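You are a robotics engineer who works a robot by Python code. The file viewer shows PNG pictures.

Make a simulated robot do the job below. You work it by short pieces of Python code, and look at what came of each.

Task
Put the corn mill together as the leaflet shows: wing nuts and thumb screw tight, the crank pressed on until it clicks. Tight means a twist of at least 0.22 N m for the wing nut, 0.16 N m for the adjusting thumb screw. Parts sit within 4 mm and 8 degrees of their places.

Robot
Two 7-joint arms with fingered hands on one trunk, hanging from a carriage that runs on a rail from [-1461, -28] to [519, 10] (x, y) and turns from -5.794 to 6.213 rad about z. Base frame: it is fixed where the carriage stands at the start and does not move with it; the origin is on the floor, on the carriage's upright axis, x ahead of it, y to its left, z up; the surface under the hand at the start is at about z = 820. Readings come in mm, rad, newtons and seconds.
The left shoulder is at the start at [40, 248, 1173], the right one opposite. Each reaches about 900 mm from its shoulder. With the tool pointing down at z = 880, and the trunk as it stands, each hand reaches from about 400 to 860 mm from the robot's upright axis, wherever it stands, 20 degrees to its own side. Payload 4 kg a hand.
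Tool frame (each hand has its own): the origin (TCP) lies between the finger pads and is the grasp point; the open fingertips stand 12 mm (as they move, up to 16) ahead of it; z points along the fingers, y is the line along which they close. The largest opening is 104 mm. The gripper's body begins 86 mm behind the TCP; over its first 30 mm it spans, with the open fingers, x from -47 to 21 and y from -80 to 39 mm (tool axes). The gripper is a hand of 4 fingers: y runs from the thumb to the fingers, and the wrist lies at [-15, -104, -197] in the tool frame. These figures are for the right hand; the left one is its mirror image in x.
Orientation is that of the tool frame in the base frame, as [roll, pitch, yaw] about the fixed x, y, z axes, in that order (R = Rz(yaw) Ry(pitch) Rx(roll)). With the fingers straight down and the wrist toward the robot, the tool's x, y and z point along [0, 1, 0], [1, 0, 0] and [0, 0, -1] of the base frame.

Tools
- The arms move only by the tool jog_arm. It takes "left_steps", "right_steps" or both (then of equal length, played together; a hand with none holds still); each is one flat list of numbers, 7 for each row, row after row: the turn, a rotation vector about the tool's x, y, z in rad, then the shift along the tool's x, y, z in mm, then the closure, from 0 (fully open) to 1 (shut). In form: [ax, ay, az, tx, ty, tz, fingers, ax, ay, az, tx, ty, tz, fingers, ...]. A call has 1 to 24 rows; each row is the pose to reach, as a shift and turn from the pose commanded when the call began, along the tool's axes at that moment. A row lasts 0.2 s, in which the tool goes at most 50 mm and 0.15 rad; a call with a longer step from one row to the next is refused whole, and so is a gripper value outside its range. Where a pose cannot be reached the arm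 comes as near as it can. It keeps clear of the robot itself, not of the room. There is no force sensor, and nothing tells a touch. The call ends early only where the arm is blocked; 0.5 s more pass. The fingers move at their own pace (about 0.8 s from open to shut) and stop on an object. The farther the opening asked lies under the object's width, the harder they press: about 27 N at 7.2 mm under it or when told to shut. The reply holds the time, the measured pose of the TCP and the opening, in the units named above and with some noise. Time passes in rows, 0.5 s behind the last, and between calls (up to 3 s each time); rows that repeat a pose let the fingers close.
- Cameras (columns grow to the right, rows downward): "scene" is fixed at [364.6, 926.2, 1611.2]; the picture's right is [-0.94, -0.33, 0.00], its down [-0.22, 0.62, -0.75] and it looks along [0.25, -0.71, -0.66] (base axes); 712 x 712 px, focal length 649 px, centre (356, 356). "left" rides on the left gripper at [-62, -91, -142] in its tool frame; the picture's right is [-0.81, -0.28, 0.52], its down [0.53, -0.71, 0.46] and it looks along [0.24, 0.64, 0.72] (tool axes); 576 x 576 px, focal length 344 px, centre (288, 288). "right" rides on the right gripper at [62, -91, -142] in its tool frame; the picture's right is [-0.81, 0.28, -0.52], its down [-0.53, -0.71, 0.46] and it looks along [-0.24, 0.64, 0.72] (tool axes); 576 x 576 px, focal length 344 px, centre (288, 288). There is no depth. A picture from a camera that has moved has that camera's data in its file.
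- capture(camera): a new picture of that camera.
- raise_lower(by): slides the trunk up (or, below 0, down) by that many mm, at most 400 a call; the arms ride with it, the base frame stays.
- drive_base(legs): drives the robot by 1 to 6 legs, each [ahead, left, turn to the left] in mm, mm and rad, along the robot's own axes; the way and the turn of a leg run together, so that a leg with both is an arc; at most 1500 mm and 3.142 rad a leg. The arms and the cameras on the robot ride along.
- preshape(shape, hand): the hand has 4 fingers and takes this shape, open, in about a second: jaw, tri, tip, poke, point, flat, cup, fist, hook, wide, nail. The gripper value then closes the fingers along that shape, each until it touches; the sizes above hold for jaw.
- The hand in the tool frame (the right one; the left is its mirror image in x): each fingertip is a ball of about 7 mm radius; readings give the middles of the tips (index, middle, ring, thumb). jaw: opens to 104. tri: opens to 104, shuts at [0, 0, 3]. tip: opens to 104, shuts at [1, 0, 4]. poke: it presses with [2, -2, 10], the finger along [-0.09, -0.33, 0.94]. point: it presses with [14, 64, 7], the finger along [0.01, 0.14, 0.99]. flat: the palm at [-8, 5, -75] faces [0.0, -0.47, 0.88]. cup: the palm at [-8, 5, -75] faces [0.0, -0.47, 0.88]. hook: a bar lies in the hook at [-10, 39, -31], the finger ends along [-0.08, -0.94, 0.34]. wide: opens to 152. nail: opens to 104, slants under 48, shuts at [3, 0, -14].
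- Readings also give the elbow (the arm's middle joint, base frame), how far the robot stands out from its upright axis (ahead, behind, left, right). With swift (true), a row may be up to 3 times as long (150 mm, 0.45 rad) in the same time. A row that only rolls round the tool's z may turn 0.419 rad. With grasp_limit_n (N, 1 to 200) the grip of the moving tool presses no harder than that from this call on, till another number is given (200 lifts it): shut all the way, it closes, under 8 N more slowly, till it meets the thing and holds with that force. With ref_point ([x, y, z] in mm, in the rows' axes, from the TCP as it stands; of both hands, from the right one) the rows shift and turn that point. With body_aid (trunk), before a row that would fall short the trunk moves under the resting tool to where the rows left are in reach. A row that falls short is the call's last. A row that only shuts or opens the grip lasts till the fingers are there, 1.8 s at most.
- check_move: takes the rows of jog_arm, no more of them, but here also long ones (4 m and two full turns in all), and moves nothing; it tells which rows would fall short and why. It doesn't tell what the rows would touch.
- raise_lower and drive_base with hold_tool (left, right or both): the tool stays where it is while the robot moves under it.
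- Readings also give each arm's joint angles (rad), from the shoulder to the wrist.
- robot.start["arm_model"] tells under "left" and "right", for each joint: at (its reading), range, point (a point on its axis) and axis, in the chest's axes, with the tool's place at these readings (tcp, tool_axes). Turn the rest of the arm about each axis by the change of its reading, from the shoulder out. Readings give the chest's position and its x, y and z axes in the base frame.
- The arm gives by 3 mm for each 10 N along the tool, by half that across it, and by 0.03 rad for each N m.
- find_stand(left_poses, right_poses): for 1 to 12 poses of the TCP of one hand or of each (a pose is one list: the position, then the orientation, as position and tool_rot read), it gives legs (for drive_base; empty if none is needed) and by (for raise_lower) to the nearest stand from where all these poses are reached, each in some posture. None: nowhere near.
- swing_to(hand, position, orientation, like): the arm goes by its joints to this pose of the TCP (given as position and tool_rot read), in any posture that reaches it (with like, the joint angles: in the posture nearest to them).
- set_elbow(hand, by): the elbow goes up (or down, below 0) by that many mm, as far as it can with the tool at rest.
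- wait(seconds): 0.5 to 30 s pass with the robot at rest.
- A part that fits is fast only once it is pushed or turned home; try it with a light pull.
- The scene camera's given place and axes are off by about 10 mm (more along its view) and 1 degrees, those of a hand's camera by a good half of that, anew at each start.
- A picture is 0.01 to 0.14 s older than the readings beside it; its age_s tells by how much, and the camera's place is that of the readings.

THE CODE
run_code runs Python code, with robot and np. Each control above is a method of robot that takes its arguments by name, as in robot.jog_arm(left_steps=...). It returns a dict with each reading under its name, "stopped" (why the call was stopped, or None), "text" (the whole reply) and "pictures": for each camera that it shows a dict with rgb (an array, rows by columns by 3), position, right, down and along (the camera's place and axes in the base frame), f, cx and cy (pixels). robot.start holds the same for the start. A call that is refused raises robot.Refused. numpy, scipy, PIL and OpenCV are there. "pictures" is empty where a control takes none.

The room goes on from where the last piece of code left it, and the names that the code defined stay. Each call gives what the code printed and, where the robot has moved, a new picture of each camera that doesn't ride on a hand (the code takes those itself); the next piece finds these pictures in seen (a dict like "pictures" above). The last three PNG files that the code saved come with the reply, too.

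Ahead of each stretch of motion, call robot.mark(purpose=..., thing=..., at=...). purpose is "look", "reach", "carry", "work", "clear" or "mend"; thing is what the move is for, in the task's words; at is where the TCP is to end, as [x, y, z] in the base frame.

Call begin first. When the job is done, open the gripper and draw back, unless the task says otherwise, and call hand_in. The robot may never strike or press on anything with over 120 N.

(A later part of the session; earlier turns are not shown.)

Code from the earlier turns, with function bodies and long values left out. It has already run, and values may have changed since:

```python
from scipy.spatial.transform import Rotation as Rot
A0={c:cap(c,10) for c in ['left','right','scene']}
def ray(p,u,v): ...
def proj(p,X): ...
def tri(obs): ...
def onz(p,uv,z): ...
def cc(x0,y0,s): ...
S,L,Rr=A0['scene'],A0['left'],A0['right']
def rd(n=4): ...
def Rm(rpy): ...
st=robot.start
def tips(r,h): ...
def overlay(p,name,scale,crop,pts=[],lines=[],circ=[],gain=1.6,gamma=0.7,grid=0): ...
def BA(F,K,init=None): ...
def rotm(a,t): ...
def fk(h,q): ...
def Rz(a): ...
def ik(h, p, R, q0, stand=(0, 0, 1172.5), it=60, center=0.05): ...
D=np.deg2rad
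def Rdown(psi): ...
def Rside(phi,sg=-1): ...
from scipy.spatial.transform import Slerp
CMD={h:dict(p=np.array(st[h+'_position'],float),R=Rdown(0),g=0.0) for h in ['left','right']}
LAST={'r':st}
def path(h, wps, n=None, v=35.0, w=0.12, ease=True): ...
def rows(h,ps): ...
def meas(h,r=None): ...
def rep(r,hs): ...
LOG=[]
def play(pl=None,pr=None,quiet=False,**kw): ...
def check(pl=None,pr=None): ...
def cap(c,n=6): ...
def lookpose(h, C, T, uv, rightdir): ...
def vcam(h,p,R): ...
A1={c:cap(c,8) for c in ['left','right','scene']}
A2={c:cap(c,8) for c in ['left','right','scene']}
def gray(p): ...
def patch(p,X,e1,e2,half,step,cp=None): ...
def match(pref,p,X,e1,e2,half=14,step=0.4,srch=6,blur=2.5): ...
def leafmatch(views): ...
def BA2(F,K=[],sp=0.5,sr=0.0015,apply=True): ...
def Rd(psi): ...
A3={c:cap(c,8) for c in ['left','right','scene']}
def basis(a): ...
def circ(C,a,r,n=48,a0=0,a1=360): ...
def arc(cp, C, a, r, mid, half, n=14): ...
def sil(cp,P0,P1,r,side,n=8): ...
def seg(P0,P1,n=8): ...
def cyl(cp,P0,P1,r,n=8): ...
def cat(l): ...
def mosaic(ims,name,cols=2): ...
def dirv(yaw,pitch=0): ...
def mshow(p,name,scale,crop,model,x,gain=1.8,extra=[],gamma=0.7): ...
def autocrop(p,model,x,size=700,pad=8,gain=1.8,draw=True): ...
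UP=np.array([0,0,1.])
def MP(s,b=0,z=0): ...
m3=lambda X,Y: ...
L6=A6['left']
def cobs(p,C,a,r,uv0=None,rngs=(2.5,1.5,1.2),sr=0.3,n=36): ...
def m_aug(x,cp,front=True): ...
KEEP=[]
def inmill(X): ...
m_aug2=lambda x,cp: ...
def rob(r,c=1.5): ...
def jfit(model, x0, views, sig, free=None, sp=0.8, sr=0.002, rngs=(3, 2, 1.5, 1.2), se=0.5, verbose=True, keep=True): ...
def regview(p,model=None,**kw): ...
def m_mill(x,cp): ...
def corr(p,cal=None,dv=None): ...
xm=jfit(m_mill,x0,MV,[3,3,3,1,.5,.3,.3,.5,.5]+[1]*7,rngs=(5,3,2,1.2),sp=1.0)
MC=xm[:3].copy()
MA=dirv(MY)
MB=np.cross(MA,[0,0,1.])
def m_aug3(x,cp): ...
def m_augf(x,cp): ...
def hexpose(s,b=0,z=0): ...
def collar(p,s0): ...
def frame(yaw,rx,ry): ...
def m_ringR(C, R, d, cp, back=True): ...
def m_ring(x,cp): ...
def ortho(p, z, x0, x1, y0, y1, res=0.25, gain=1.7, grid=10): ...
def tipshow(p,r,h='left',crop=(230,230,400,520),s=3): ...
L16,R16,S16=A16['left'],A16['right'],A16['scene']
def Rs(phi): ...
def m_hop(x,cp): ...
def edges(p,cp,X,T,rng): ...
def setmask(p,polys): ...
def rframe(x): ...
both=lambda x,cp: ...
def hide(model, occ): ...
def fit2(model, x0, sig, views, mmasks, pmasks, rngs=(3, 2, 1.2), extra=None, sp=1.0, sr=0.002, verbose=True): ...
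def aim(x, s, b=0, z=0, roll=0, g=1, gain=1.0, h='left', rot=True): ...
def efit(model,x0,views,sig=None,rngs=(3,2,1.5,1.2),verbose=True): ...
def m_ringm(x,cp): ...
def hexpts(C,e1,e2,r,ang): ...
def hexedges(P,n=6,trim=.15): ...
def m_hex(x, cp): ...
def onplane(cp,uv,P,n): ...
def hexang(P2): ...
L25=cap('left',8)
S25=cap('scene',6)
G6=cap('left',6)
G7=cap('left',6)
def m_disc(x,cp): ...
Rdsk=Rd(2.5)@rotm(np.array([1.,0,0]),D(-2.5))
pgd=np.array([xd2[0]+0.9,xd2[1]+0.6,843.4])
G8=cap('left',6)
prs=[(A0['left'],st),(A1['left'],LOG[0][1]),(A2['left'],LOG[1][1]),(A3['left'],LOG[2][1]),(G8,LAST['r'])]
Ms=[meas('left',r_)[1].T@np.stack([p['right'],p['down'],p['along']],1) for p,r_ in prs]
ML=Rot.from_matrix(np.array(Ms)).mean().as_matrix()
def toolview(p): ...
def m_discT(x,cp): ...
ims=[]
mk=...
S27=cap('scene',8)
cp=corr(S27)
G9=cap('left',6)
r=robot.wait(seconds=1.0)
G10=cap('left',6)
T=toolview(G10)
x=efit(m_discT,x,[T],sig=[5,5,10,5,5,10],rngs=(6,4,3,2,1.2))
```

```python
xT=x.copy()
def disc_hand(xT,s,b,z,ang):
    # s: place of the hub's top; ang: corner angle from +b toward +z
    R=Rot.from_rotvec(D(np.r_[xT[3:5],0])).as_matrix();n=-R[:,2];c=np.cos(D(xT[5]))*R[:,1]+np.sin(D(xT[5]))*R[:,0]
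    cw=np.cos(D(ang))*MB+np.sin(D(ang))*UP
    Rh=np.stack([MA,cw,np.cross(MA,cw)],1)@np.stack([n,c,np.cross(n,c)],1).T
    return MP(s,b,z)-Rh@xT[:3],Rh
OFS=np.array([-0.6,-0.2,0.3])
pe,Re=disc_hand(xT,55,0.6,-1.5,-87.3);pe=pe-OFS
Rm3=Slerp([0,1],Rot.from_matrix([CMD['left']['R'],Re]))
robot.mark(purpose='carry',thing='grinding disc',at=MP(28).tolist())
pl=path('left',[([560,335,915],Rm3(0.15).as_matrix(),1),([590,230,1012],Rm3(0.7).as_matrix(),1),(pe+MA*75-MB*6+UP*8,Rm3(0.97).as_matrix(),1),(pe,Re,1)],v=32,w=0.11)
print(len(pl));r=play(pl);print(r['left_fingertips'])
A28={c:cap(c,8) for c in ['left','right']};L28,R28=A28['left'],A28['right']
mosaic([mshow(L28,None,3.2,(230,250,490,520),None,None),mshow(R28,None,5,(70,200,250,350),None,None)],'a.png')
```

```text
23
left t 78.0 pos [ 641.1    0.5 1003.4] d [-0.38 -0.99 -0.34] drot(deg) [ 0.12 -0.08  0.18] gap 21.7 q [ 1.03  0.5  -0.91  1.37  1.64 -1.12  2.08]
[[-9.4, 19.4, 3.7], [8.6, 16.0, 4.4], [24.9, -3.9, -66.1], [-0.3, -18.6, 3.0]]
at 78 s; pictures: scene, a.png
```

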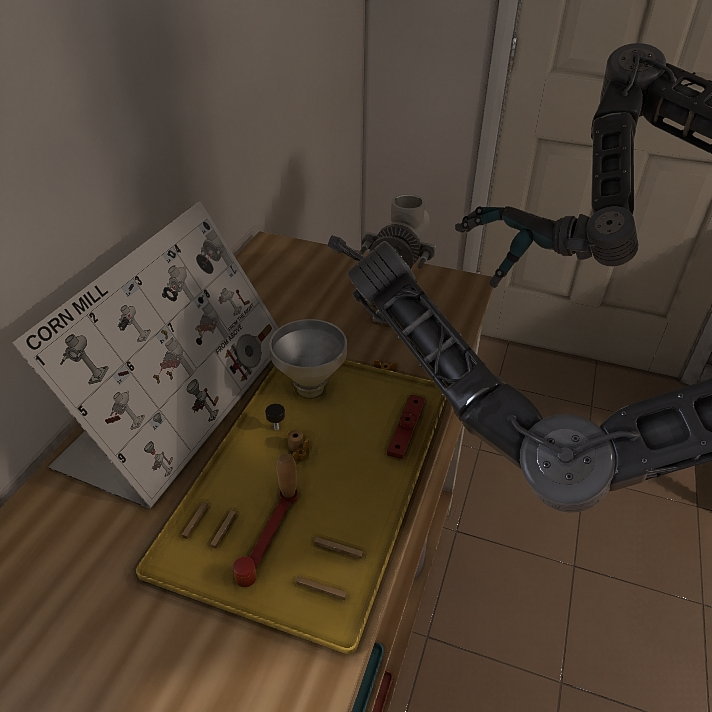

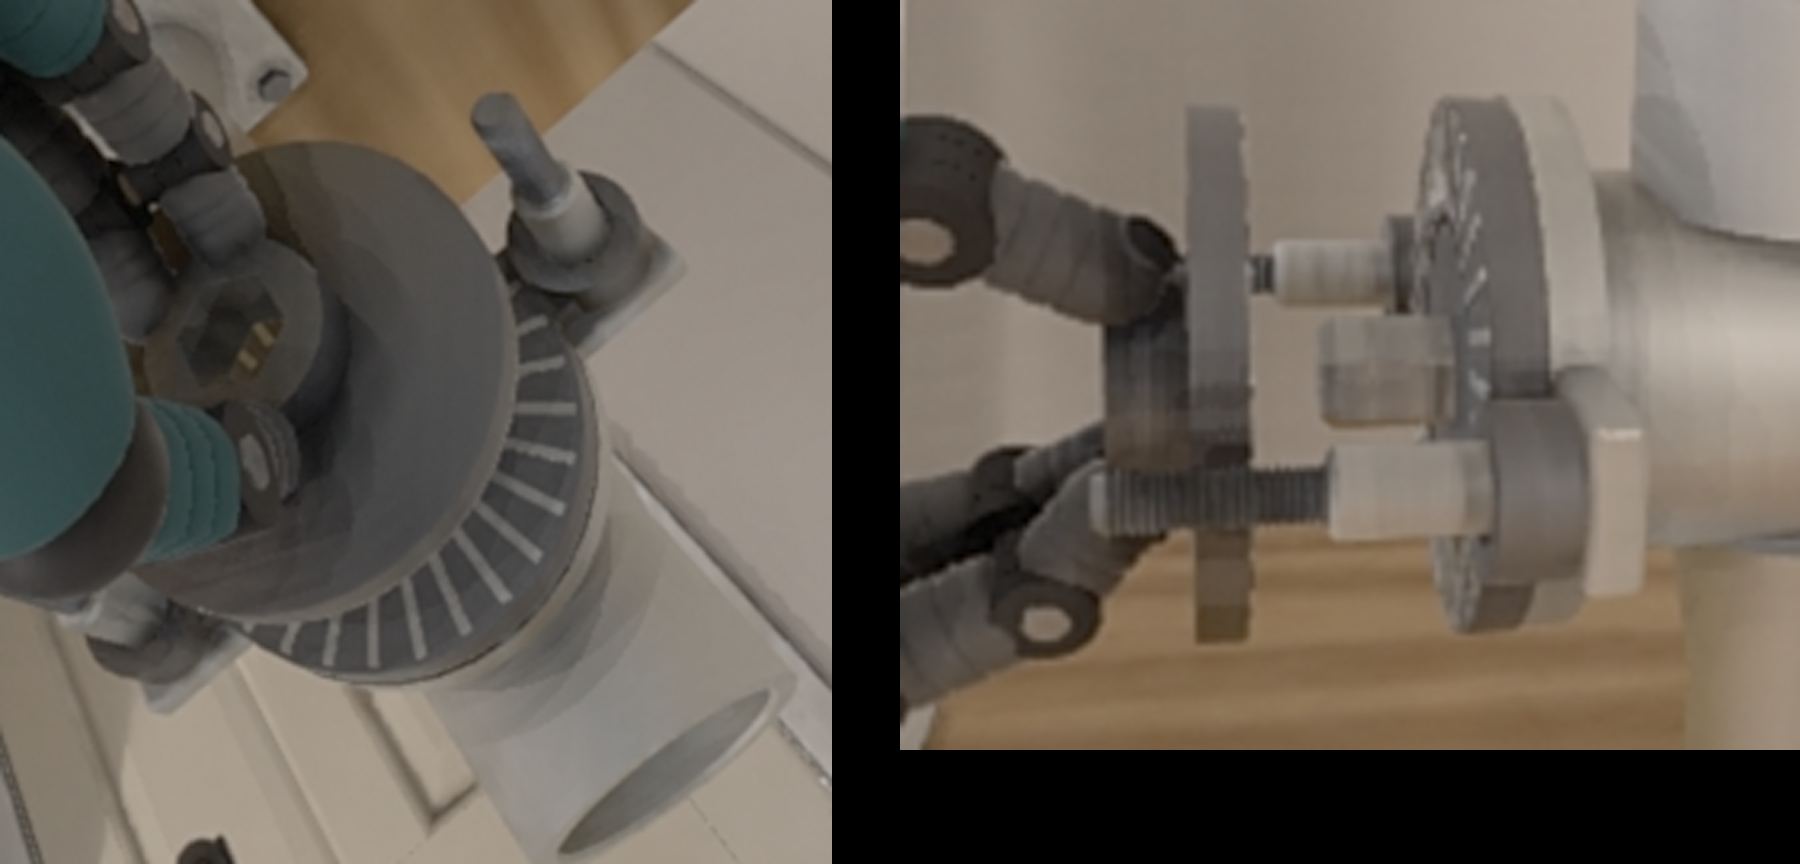

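```python
def m_ref(cp,ring=True):
    C=MC;a=MA;b=MB;hs,rt,rp,lp,lt,rb,rf,ys,zs,ro,ri,tf=xm[4:];out=[]
    for s in (-1,1):
        P=C+s*hs*b
        out+=cyl(cp,P+a*(lp+3),P+a*(lt-3),rt)+cyl(cp,P+a*14,P+a*(lp-3),rp)
        out+=[arc(cp,P+a*lt,a,rt-.5,180 if (cp['position']-P-a*lt)@a>0 else 0,50,5),arc(cp,P+a*lp,a,rp,0,50,5)]
    out+=[arc(cp,C-a*tf,a,rf,0,75,16)]
    Cr=MP(.2,0,-.8)
    out+=[arc(cp,Cr+a*7.9,a,42,0,80,24),arc(cp,Cr,a,42,0,80,24)]
    T=C-a*ys+[0,0,zs];out+=[circ(T,[0,0,1],ro,30),circ(T,[0,0,1],ri,30)]+cyl(cp,T-[0,0,3],T-[0,0,22],ro)
    return out
def m_discm(x,cp):
    C=MP(*x[:3]);R=rframe(np.r_[x[3:5],0]);n=R[:,2]    # C: centre of the hub's top
    if cp['cam']=='right':
        return [arc(cp,C-n*11,n,40.27,-45,40,16),arc(cp,C-n*11,n,40.27,60,25,10),arc(cp,C-n*17.6,n,40.27,-45,40,16),arc(cp,C-n*17.6,n,40.27,60,25,10),arc(cp,C,n,16.1,0,35,6)]+cyl(cp,C-n*12,C-n*16.5,40.27,8)
    return hexedges(hexpts(C,R[:,1],R[:,0],9.6,x[5]))+[circ(C,n,16.13,36),arc(cp,C-n*11,n,16.13,0,70,16),circ(C-n*11,n,40.27,80),arc(cp,C-n*17.6,n,40.27,0,50,16)]
HAND2=np.array([[0,215],[170,183],[210,198],[255,222],[303,285],[314,325],[290,337],[275,358],[275,375],[322,374],[326,410],[270,432],[220,440],[145,385],[0,530]])
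DISCL=np.array([[275,300],[330,290],[375,305],[395,350],[385,410],[350,445],[280,448],[250,400]])
DISCR=np.array([[60,200],[141,200],[141,290],[60,290]])
xq=fit2(m_discm,[55,0.6,-1.5,0,0,-87.3],[2]*5+[5],[L28,R28],[[HAND2,DISCL],[DISCR]],[[HAND2],[]],extra=m_ref,rngs=(4,2.5,1.5,1.2))
def m_hexr(x,cp):
    z,ang=x[:2];A=hexpts(MP(11,0.6,z),MB,UP,9.1,ang);B=hexpts(MP(23.5,0.6,z),MB,UP,9.1,ang)
    return [seg(A[k],B[k],10) for k in (2,3,4,5)]
setmask(R28,[]);xhx=efit(m_hexr,[-1.5,-27.3],[R28],sig=[2,6],rngs=(2,1.2))
both=lambda x,cp:m_discm(x,cp)+m_ref(cp)
mosaic([mshow(L28,None,3.2,(230,250,490,520),both,xq),mshow(R28,None,5,(70,200,250,350),both,xq,extra=m_hexr(xhx,0))],'a.png')
```

```text
dv left [-0.86 -1.24 -0.31] [-0.76  0.71 -0.95]
  dv right [-0.66  2.46  0.02] [ 0.16 -0.43 -1.3 ]
fit [ 55.5    0.97  -2.28   0.7   -0.83 -86.65] 
 sd [0.11 0.08 0.09 0.12 0.17 1.4 ]
fit [ -1.84 -27.59] 
 sd [0.07 0.78]
at 78 s; pictures: a.png
```

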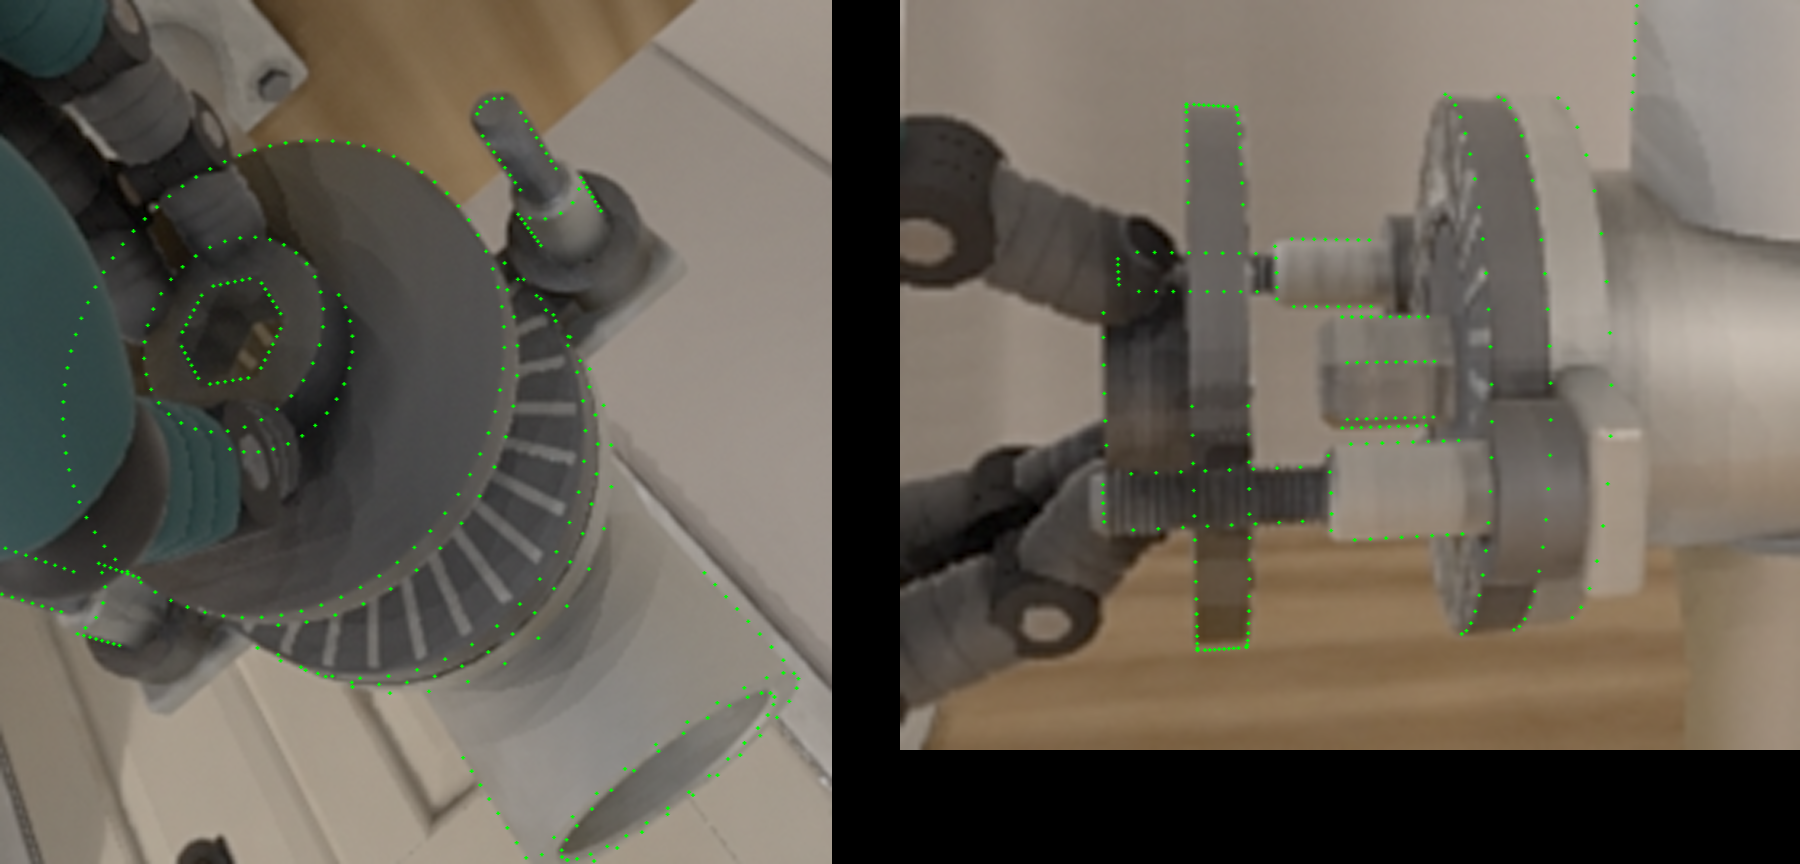

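```python
robot.mark(purpose='work',thing='grinding disc',at=MP(28).tolist())
xa_=np.r_[xq[0],xq[1],-2.0,xq[3],xq[4],0.6]
r=play([aim(xa_,s,0.6,-1.7) for s in (52,47,44,41.5,39)]);print(inmill(meas('left')[0]),r['left_fingertips'])
A29={c:cap(c,6) for c in ['left','right']};L29,R29=A29['left'],A29['right']
DISCR=np.array([[60,200],[165,200],[165,290],[60,290]])
xq2=fit2(m_discm,[39.5,0.6,-1.7,0,0,-87.3],[2]*5+[5],[L29,R29],[[HAND2,DISCL],[DISCR]],[[HAND2],[]],extra=m_ref,rngs=(4,2.5,1.5,1.2))
mosaic([mshow(L29,None,3.2,(230,250,490,520),None,xq2),mshow(R29,None,5,(70,200,250,350),m_discm,xq2)],'a.png')
```

```text
left t 79.3 pos [ 640.6  -14.6 1003. ] d [-0.78  0.43 -1.  ] drot(deg) [-0.08  0.15 -0.05] gap 21.7 q [ 1.03  0.47 -0.92  1.37  1.62 -1.09  2.1 ]
[41.74 -1.83 -2.58] [[-9.4, 19.4, 3.7], [8.6, 16.0, 4.4], [24.9, -3.9, -66.1], [-0.3, -18.6, 3.0]]
  dv left [ 2.17 -3.61  1.36] [ 1.24  1.95 -0.77]
  dv right [-1.5   1.12  1.05] [ 0.58 -0.58 -1.66]
fit [ 40.32   0.56  -1.18   0.06  -0.99 -86.37] 
 sd [0.11 0.07 0.08 0.13 0.19 1.23]
at 79 s; pictures: scene, a.png
```

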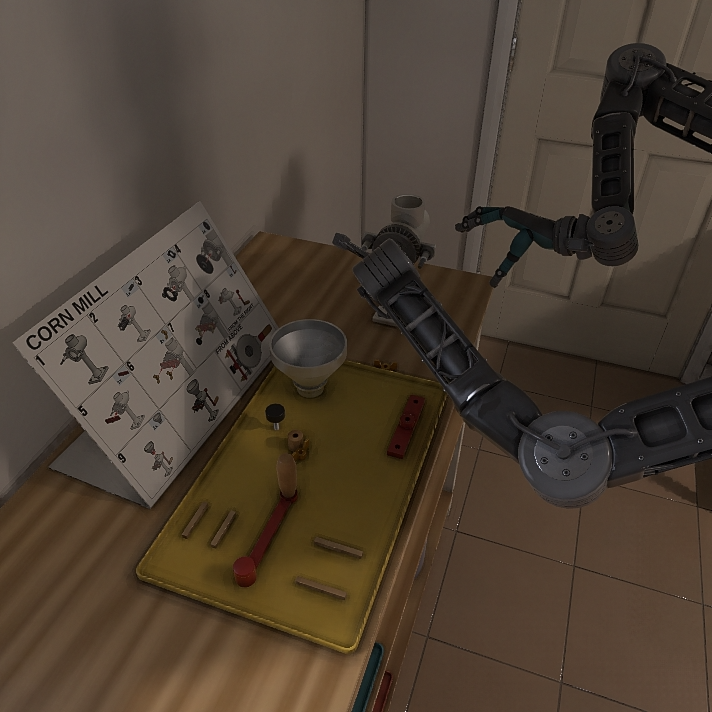

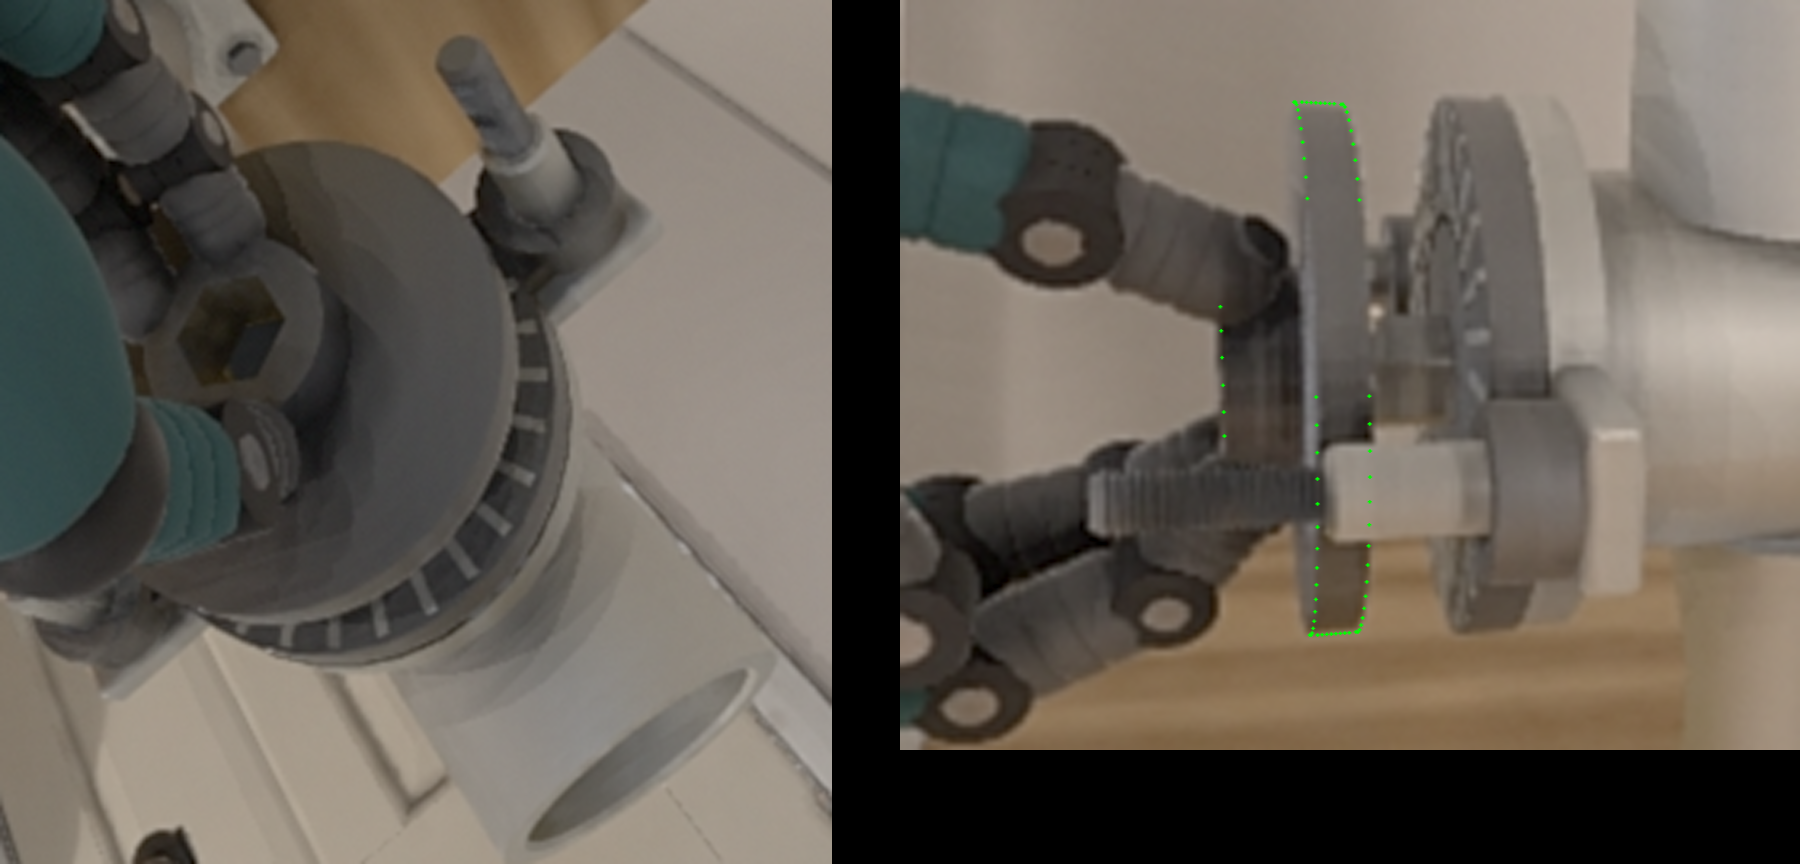

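```python
p0=CMD['left']['p'].copy();R0=CMD['left']['R']
r=play([(p0-MA*d,R0,1) for d in (3,6)],quiet=True)
Rt=cap('right',4);regview(Rt,lambda x,cp:m_ref(cp),verbose=False)
xt=efit(m_discm,np.r_[34.3,0.6,-1.4,0,0,0],[Rt],sig=[3,.2,1,1,.5,.1],rngs=(5,3,2,1.2),verbose=False);print(xt)
if xt[0]<36.5:
    r=play([(p0-MA*d,R0,1) for d in (9,12,14.5,16.5)]);print(inmill(meas('left')[0]),r['left_fingertips'])
A30={c:cap(c,6) for c in ['left','right']};L30,R30=A30['left'],A30['right']
DISCR=np.array([[60,200],[183,200],[183,290],[60,290]])
xq3=fit2(m_discm,[26,0.6,-1.7,0,0,-87.3],[2]*5+[5],[L30,R30],[[HAND2,DISCL],[DISCR]],[[HAND2],[]],extra=m_ref,rngs=(4,2.5,1.5,1.2))
mosaic([mshow(L30,None,3.2,(230,250,490,520),None,xq2),mshow(R30,None,6,(110,200,250,350),None,xq3)],'a.png')
```

```text
[33.42  0.92 -1.25  0.32  0.53  0.  ]
left t 81.7 pos [ 640.6  -29.8 1004.3] d [-1.08  1.73  0.3 ] drot(deg) [ 0.03  0.33 -0.09] gap 22.3 q [ 1.04  0.44 -0.93  1.36  1.59 -1.08  2.12]
[26.54 -2.1  -1.28] [[-8.5, 18.4, 3.5], [9.6, 14.9, 3.9], [24.9, -3.9, -66.1], [0.9, -18.0, 3.0]]
  dv left [ 0.19 -2.12  4.43] [0.25 1.71 0.71]
  dv right [-2.87  0.27  0.58] [-0.52  0.6  -1.3 ]
fit [ 25.22   0.83  -1.13  -0.18  -1.24 -91.53] 
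 sd [0.11 0.06 0.07 0.15 0.19 1.64]
at 82 s; pictures: scene, a.png
```

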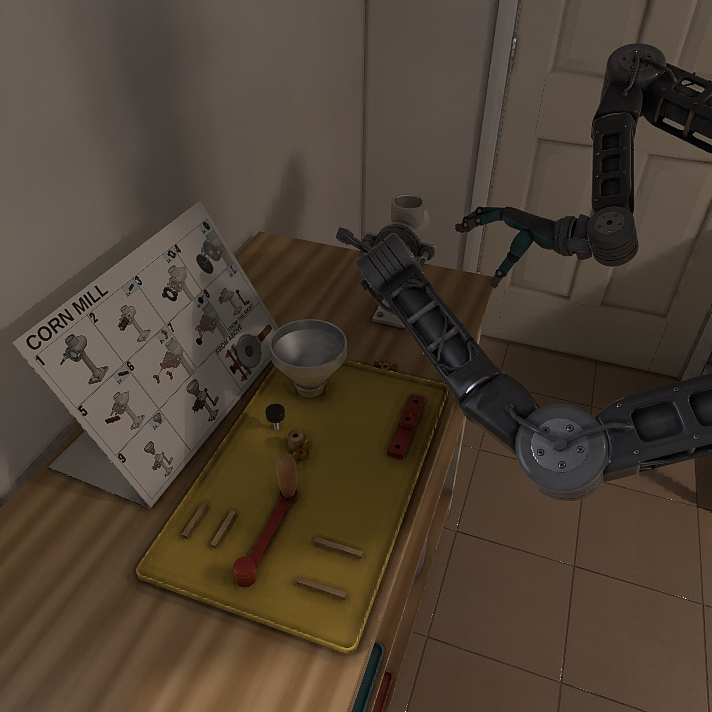

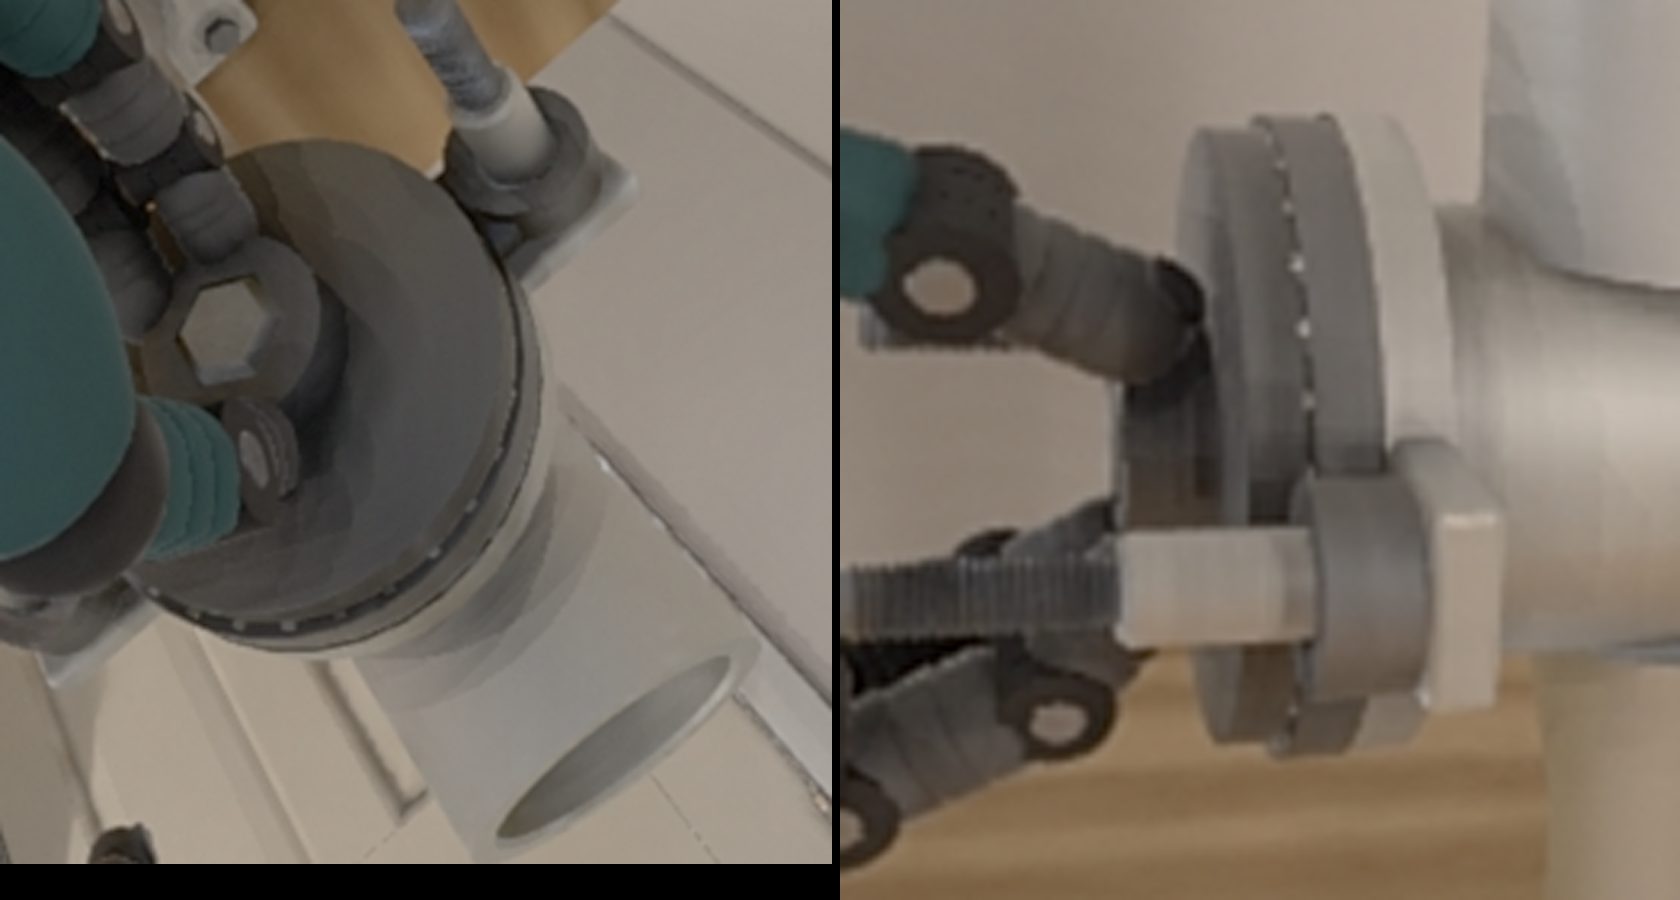

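```python
def m_yokeR(C,R,d,cp):
    # C: centre of the plate's top; R columns: across, along, normal
    w,l,t,hb,rb,rh,rc=d;v,u,n=R.T;out=[]
    for s in (-1,1):
        out+=[seg(C+s*w*v-u*(l-4),C+s*w*v-u*18,10),seg(C+s*w*v+u*(l-4),C+s*w*v+u*18,10),seg(C+s*l*u-v*(w-3),C+s*l*u+v*(w-3),6),circ(C+s*54*u,n,rh,16)]
    sv=np.sign((cp['position']-C)@v);su=np.sign((cp['position']-C)@u)
    out+=[seg(C+sv*w*v-u*(l-4)-n*t,C+sv*w*v+u*(l-4)-n*t,20),seg(C+su*l*u-v*(w-3)-n*t,C+su*l*u+v*(w-3)-n*t,6),circ(C+n*hb,n,rb,30),circ(C+n*hb,n,rc,16)]
    return out
def m_yoke(x,cp): return m_yokeR(x[:3],frame(x[3],0,0),x[4:],cp)
L6.pop('mask');
xy=jfit(m_yoke,[539.4,196.8,834.5,1.3,13,68,9.5,9.3,12,4.3,4.3],[S25,L6,L,L25,G7],[3]*4+[2]*7,rngs=(4,3,2,1.2))
mosaic([autocrop(p,m_yoke,xy) for p in (S25,L6,L25)]+[autocrop(L25,m_yoke,xy,draw=False)],'a.png')
```

```text
dv left [ 0.49  0.34 -1.52] [0.52 0.19 0.66]
  dv left [-0.21 -1.39  0.4 ] [-0.6   0.05 -0.07]
  dv left [ 0.3  -0.93 -0.39] [-0.41 -0.33 -0.19]
  dv left [-0.15 -0.41 -0.79] [ 0.15 -0.12  0.23]
fit [539.72 196.83 834.09   1.07  13.17  68.2    9.25  10.77  11.94   4.48
   4.57] 
 sd [0.16 0.44 0.49 0.09 0.05 0.09 0.29 0.28 0.05 0.04 0.05]
at 82 s; pictures: a.png
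```

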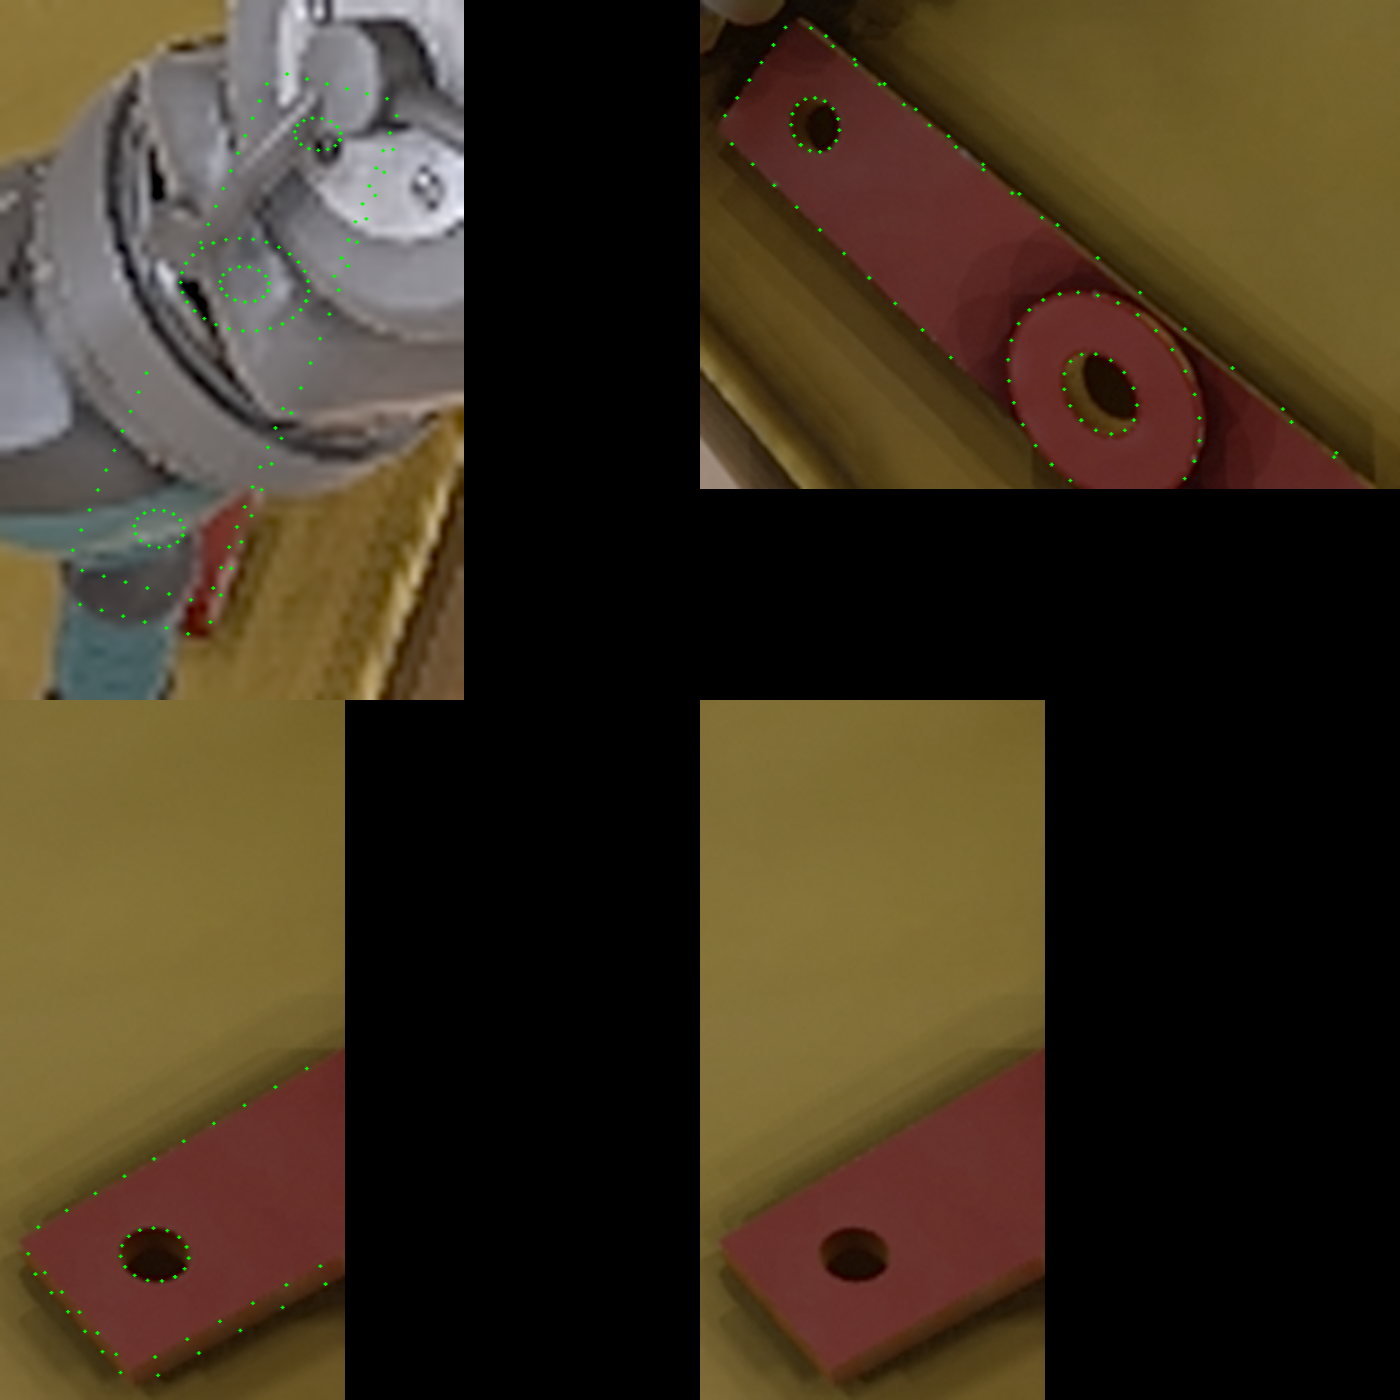

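```python
xy=jfit(m_yoke,xy,[S16,L6,L,L25,G7],[3]*4+[1]*7,rngs=(3,2,1.2),verbose=False);print(xy)
robot.mark(purpose='clear',thing='grinding disc',at=MP(90).tolist())
c=CMD['left'];p0=c['p']+MA*2;R0=c['R']
r=play([(p0,R0,.75),(p0,R0,.6),(p0,R0,.56),(p0+MA*8,R0,.56),(p0+MA*30,R0,.56),(p0+MA*58,R0,.56)],quiet=True)
R31=cap('right',6)
Ry_=Rd(xy[3])@rotm(np.array([1.,0,0]),D(1.5));pgy=np.array([xy[0]+0.8,xy[1]+0.3,837.2])
robot.mark(purpose='reach',thing='bridge (red bar)',at=pgy.tolist())
Rm2=Slerp([0,1],Rot.from_matrix([R0,Ry_]))
pl=path('left',[([610,105,1010],Rm2(.3).as_matrix(),.56),([555,180,955],Rm2(.78).as_matrix(),.56),(pgy+[0,-2,42],Ry_,.56)],v=40,w=0.135)
check(pl);r=play(pl);print(r['left_fingertips'])
L32=cap('left',8)
mosaic([mshow(L32,None,2.4,(200,200,576,520),m_yoke,xy),mshow(R31,None,5,(110,200,250,350),None,xq3)],'a.png')
```

```text
[538.75 196.95 833.87   1.04  13.18  68.25   9.07  10.54  11.97   4.46
   4.54]
left every row is in reach
left fingertips at the last pose, as now bent (base frame): [[569.0, 187.0, 875.0], [569.0, 204.0, 875.0], [533.0, 220.0, 936.0], [508.0, 195.0, 877.0]]
left t 87.7 pos [537.6 195.6 881.1] d [-1.95  0.35  1.9 ] drot(deg) [-0.12  0.19  0.18] gap 45.5 q [ 1.09  0.95 -1.28  2.02  0.73 -1.29  1.12]
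[[-8.6, 30.5, 4.0], [8.2, 30.3, 3.9], [24.9, -7.1, -55.7], [-0.3, -31.1, 3.1]]
at 88 s; pictures: scene, a.png
```

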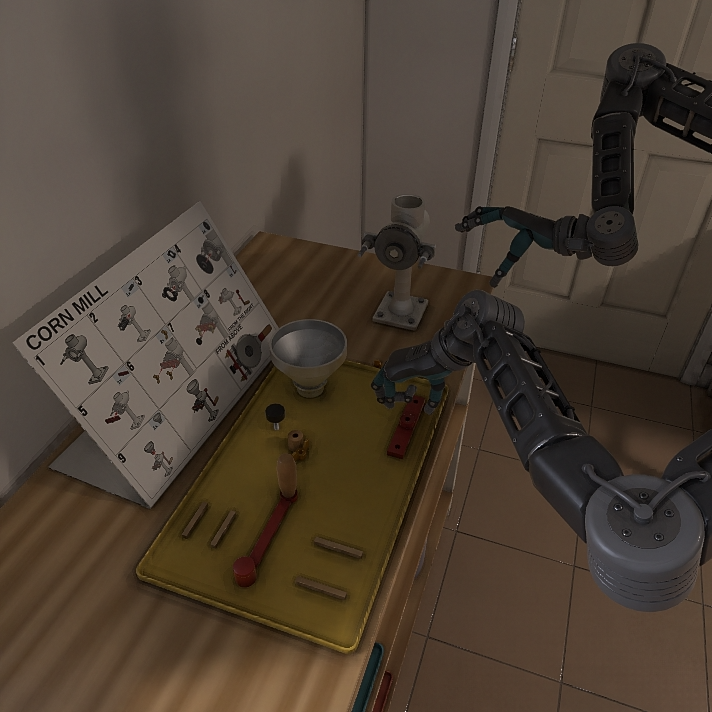

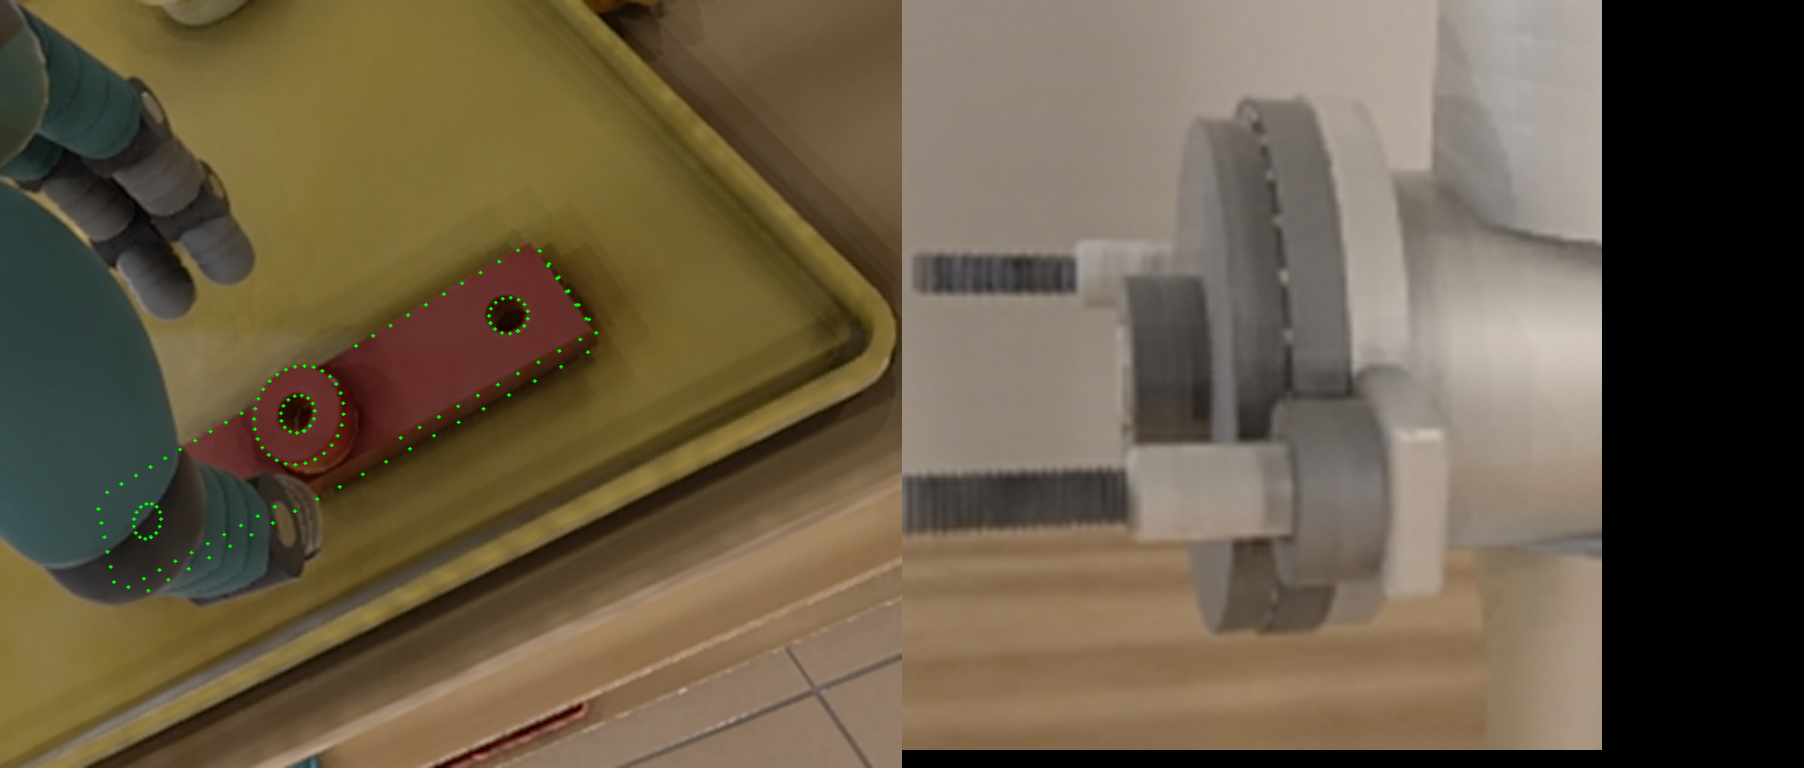

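```python
YD=xy[4:].copy()
def m_yokeT(x,cp):
    R=Rot.from_rotvec(D(x[3:6])).as_matrix()@np.array([[0,1,0],[1,0,0],[0,0,-1.]]).T
    return m_yokeR(x[:3],R,YD,cp)
T=toolview(L32);setmask(T,[np.array([[0,0],[230,230],[310,300],[290,335],[275,385],[335,395],[335,435],[270,455],[0,576]])])
x=efit(m_yokeT,[2,0,46.5,-1.5,0,0],[T],sig=[3,3,2,1,1,3],rngs=(4,3,2,1.2))
c=CMD['left'];print('bridge from the commanded pose',c['p']+c['R']@x[:3])
yc=c['p']+c['R']@x[:3]
pgy=np.array([yc[0],yc[1],yc[2]-9.3+11.6]);print(pgy)
r=play([(pgy+[0,-1,32],Ry_,.57),(pgy+[0,0,16],Ry_,.59),(pgy+[0,0,5],Ry_,.61),(pgy,Ry_,.62)]);print(r['left_fingertips'])
r=play([(pgy,Ry_,1.0)]*6,grasp_limit_n=15);print(r['left_fingertips'])
G11=cap('left',6)
robot.mark(purpose='carry',thing='bridge (red bar)',at=MP(42).tolist())
r=play([(pgy+[0,0,z],Ry_,1.0) for z in (3,7,12,18)]);print(r['left_fingertips'])
G12=cap('left',6);ims=[];xs=[]
for G in (G11,G12):
    T=toolview(G);setmask(T,[HAND2]);x=efit(m_yokeT,[0,0,2.5,-1.5,0,0],[T],sig=[3,3,3,3,3,5],rngs=(6,4,3,2,1.2));xs.append(x)
    ims.append(mshow(T,None,3.4,(220,250,470,440),m_yokeT,x))
mosaic(ims,'a.png')
```

```text
fit [ 1.81  1.07 44.29  0.05  0.22  2.66] 
 sd [0.07 0.21 0.39 0.44 0.45 0.25]
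bridge from the commanded pose [539.42 197.06 834.9 ]
[539.42 197.06 837.2 ]
left t 88.9 pos [538.1 197.6 838.4] d [-1.32  0.54  1.2 ] drot(deg) [-0.12  0.19  0.06] gap 40.3 q [ 1.04  0.94 -1.33  1.98  0.65 -1.22  1.15]
[[-9.2, 27.3, 3.8], [8.7, 26.9, 3.9], [24.9, -7.1, -55.7], [-0.3, -27.4, 3.6]]
left t 91.4 pos [539.2 197.  840.2] d [-0.22 -0.06  3.  ] drot(deg) [-0.12  0.08  0.06] gap 20.1 q [ 1.04  0.94 -1.33  1.98  0.65 -1.22  1.15]
[[-8.9, 16.5, 3.9], [9.2, 15.0, 3.3], [25.1, -5.2, -64.6], [0.2, -18.7, 3.2]]
left t 92.7 pos [537.9 198.1 856.4] d [-1.52  1.04  1.2 ] drot(deg) [-0.    0.2   0.06] gap 14.5 q [ 1.06  0.95 -1.31  2.    0.68 -1.25  1.14]
[[-8.7, 14.7, 3.7], [10.0, 13.8, 4.2], [25.1, -5.2, -64.6], [-0.5, -16.4, 2.7]]
fit [ -0.9    0.3    5.3  -12.61  -2.88   2.52] 
 sd [0.05 0.19 0.31 0.48 0.47 0.23]
fit [-1.2  -2.83  0.68  7.78  1.03 -0.12] 
 sd [0.07 0.26 0.5  0.43 0.47 0.28]
at 93 s; pictures: scene, a.png
```

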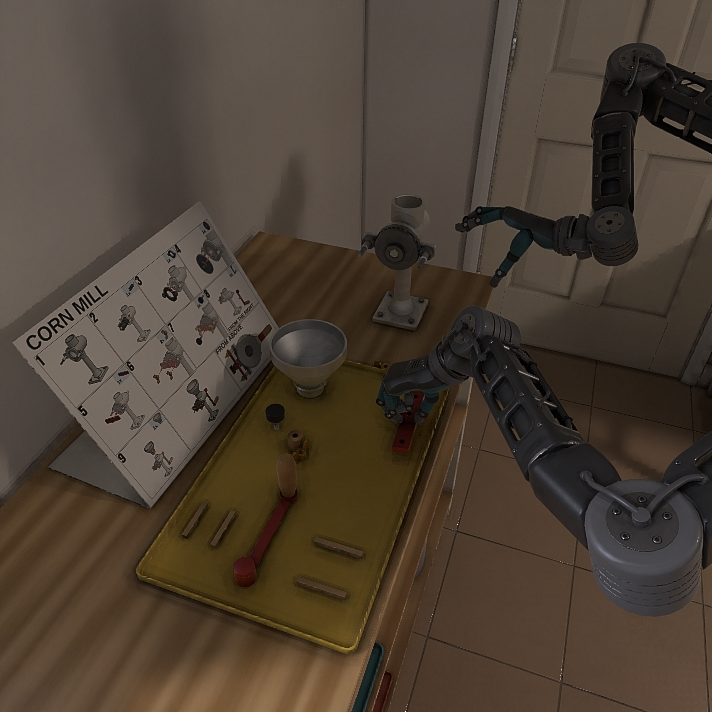

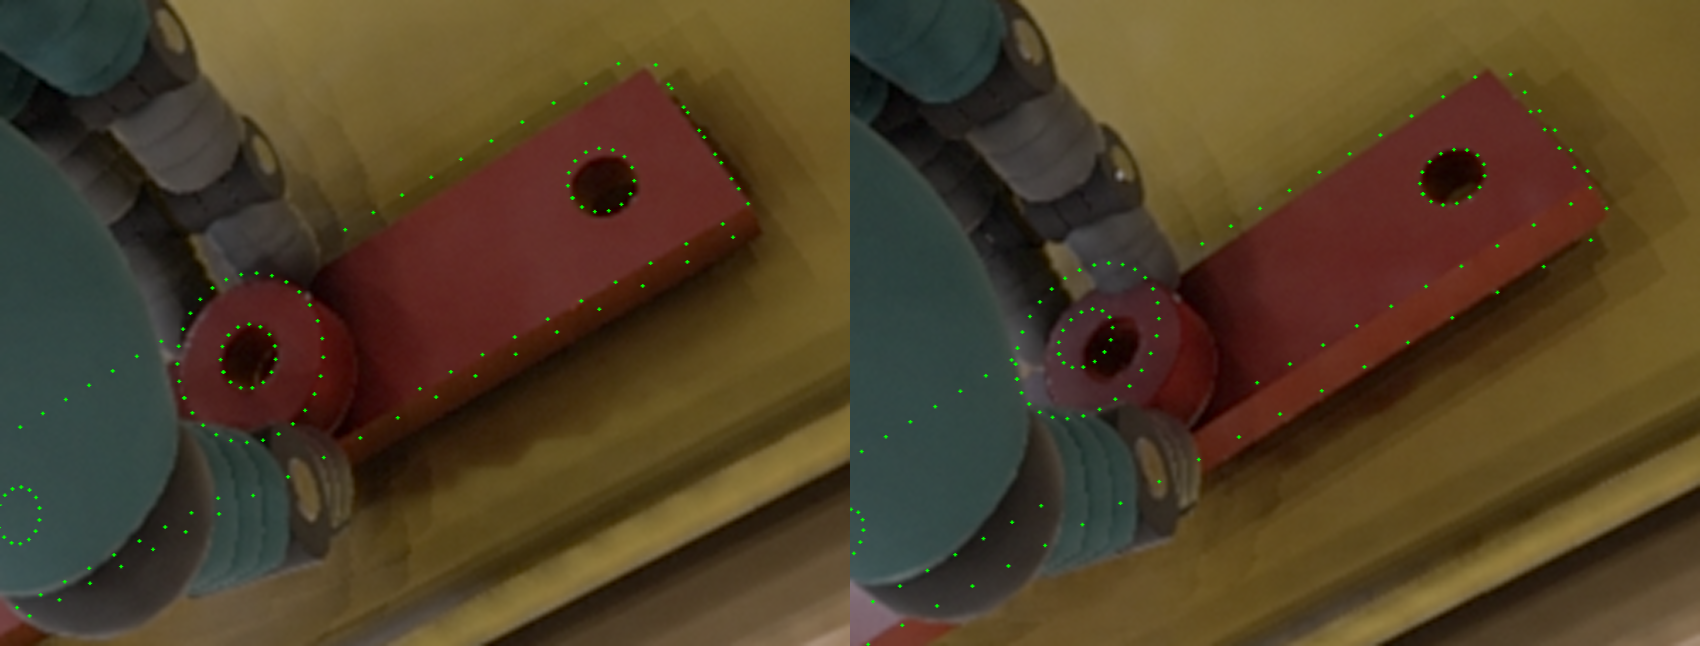

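```python
r=robot.wait(seconds=0.8);LAST['r']=r;print(r['left_fingertips'],r['left_finger_gap'])
G13=cap('left',6);S33=cap('scene',6);ims=[]
def yfitT(G,starts):
    T=toolview(G);setmask(T,[HAND2]);best=None
    for x0 in starts:
        x=efit(m_yokeT,x0,[T],sig=[3,3,3,5,3,5],rngs=(5,3,2,1.2),verbose=False)
        cp=corr(T);X,Tt=cat(m_yokeT(x,cp));e=edges(T,cp,X,Tt,1.2);d=np.abs(((proj(cp,X)-e[0])*e[1]).sum(1));sc=(e[2]*np.exp(-d**2/.5)).sum()
        if best is None or sc>best[0]: best=(sc,x)
    print(best);return T,best[1]
for G in (G12,G13):
    T,x=yfitT(G,[[-1,y,z,a,0,2] for a in (12,20,28) for y,z in ((-1,4),(0,6.5))])
    ims.append(mshow(T,None,3.4,(220,250,470,440),m_yokeT,x))
mosaic(ims,'a.png');xyT=x
```

```text
[[-8.7, 14.7, 3.7], [10.0, 13.8, 4.2], [25.1, -3.6, -66.1], [-0.5, -16.4, 2.7]] 14.2
(np.float64(69.70595730899197), array([-1.36, -1.23,  8.64,  7.38, -1.21, -2.05]))
(np.float64(69.67256033411071), array([-1.43, -1.22,  8.68,  7.31, -1.06, -1.99]))
at 93 s; pictures: scene, a.png
```

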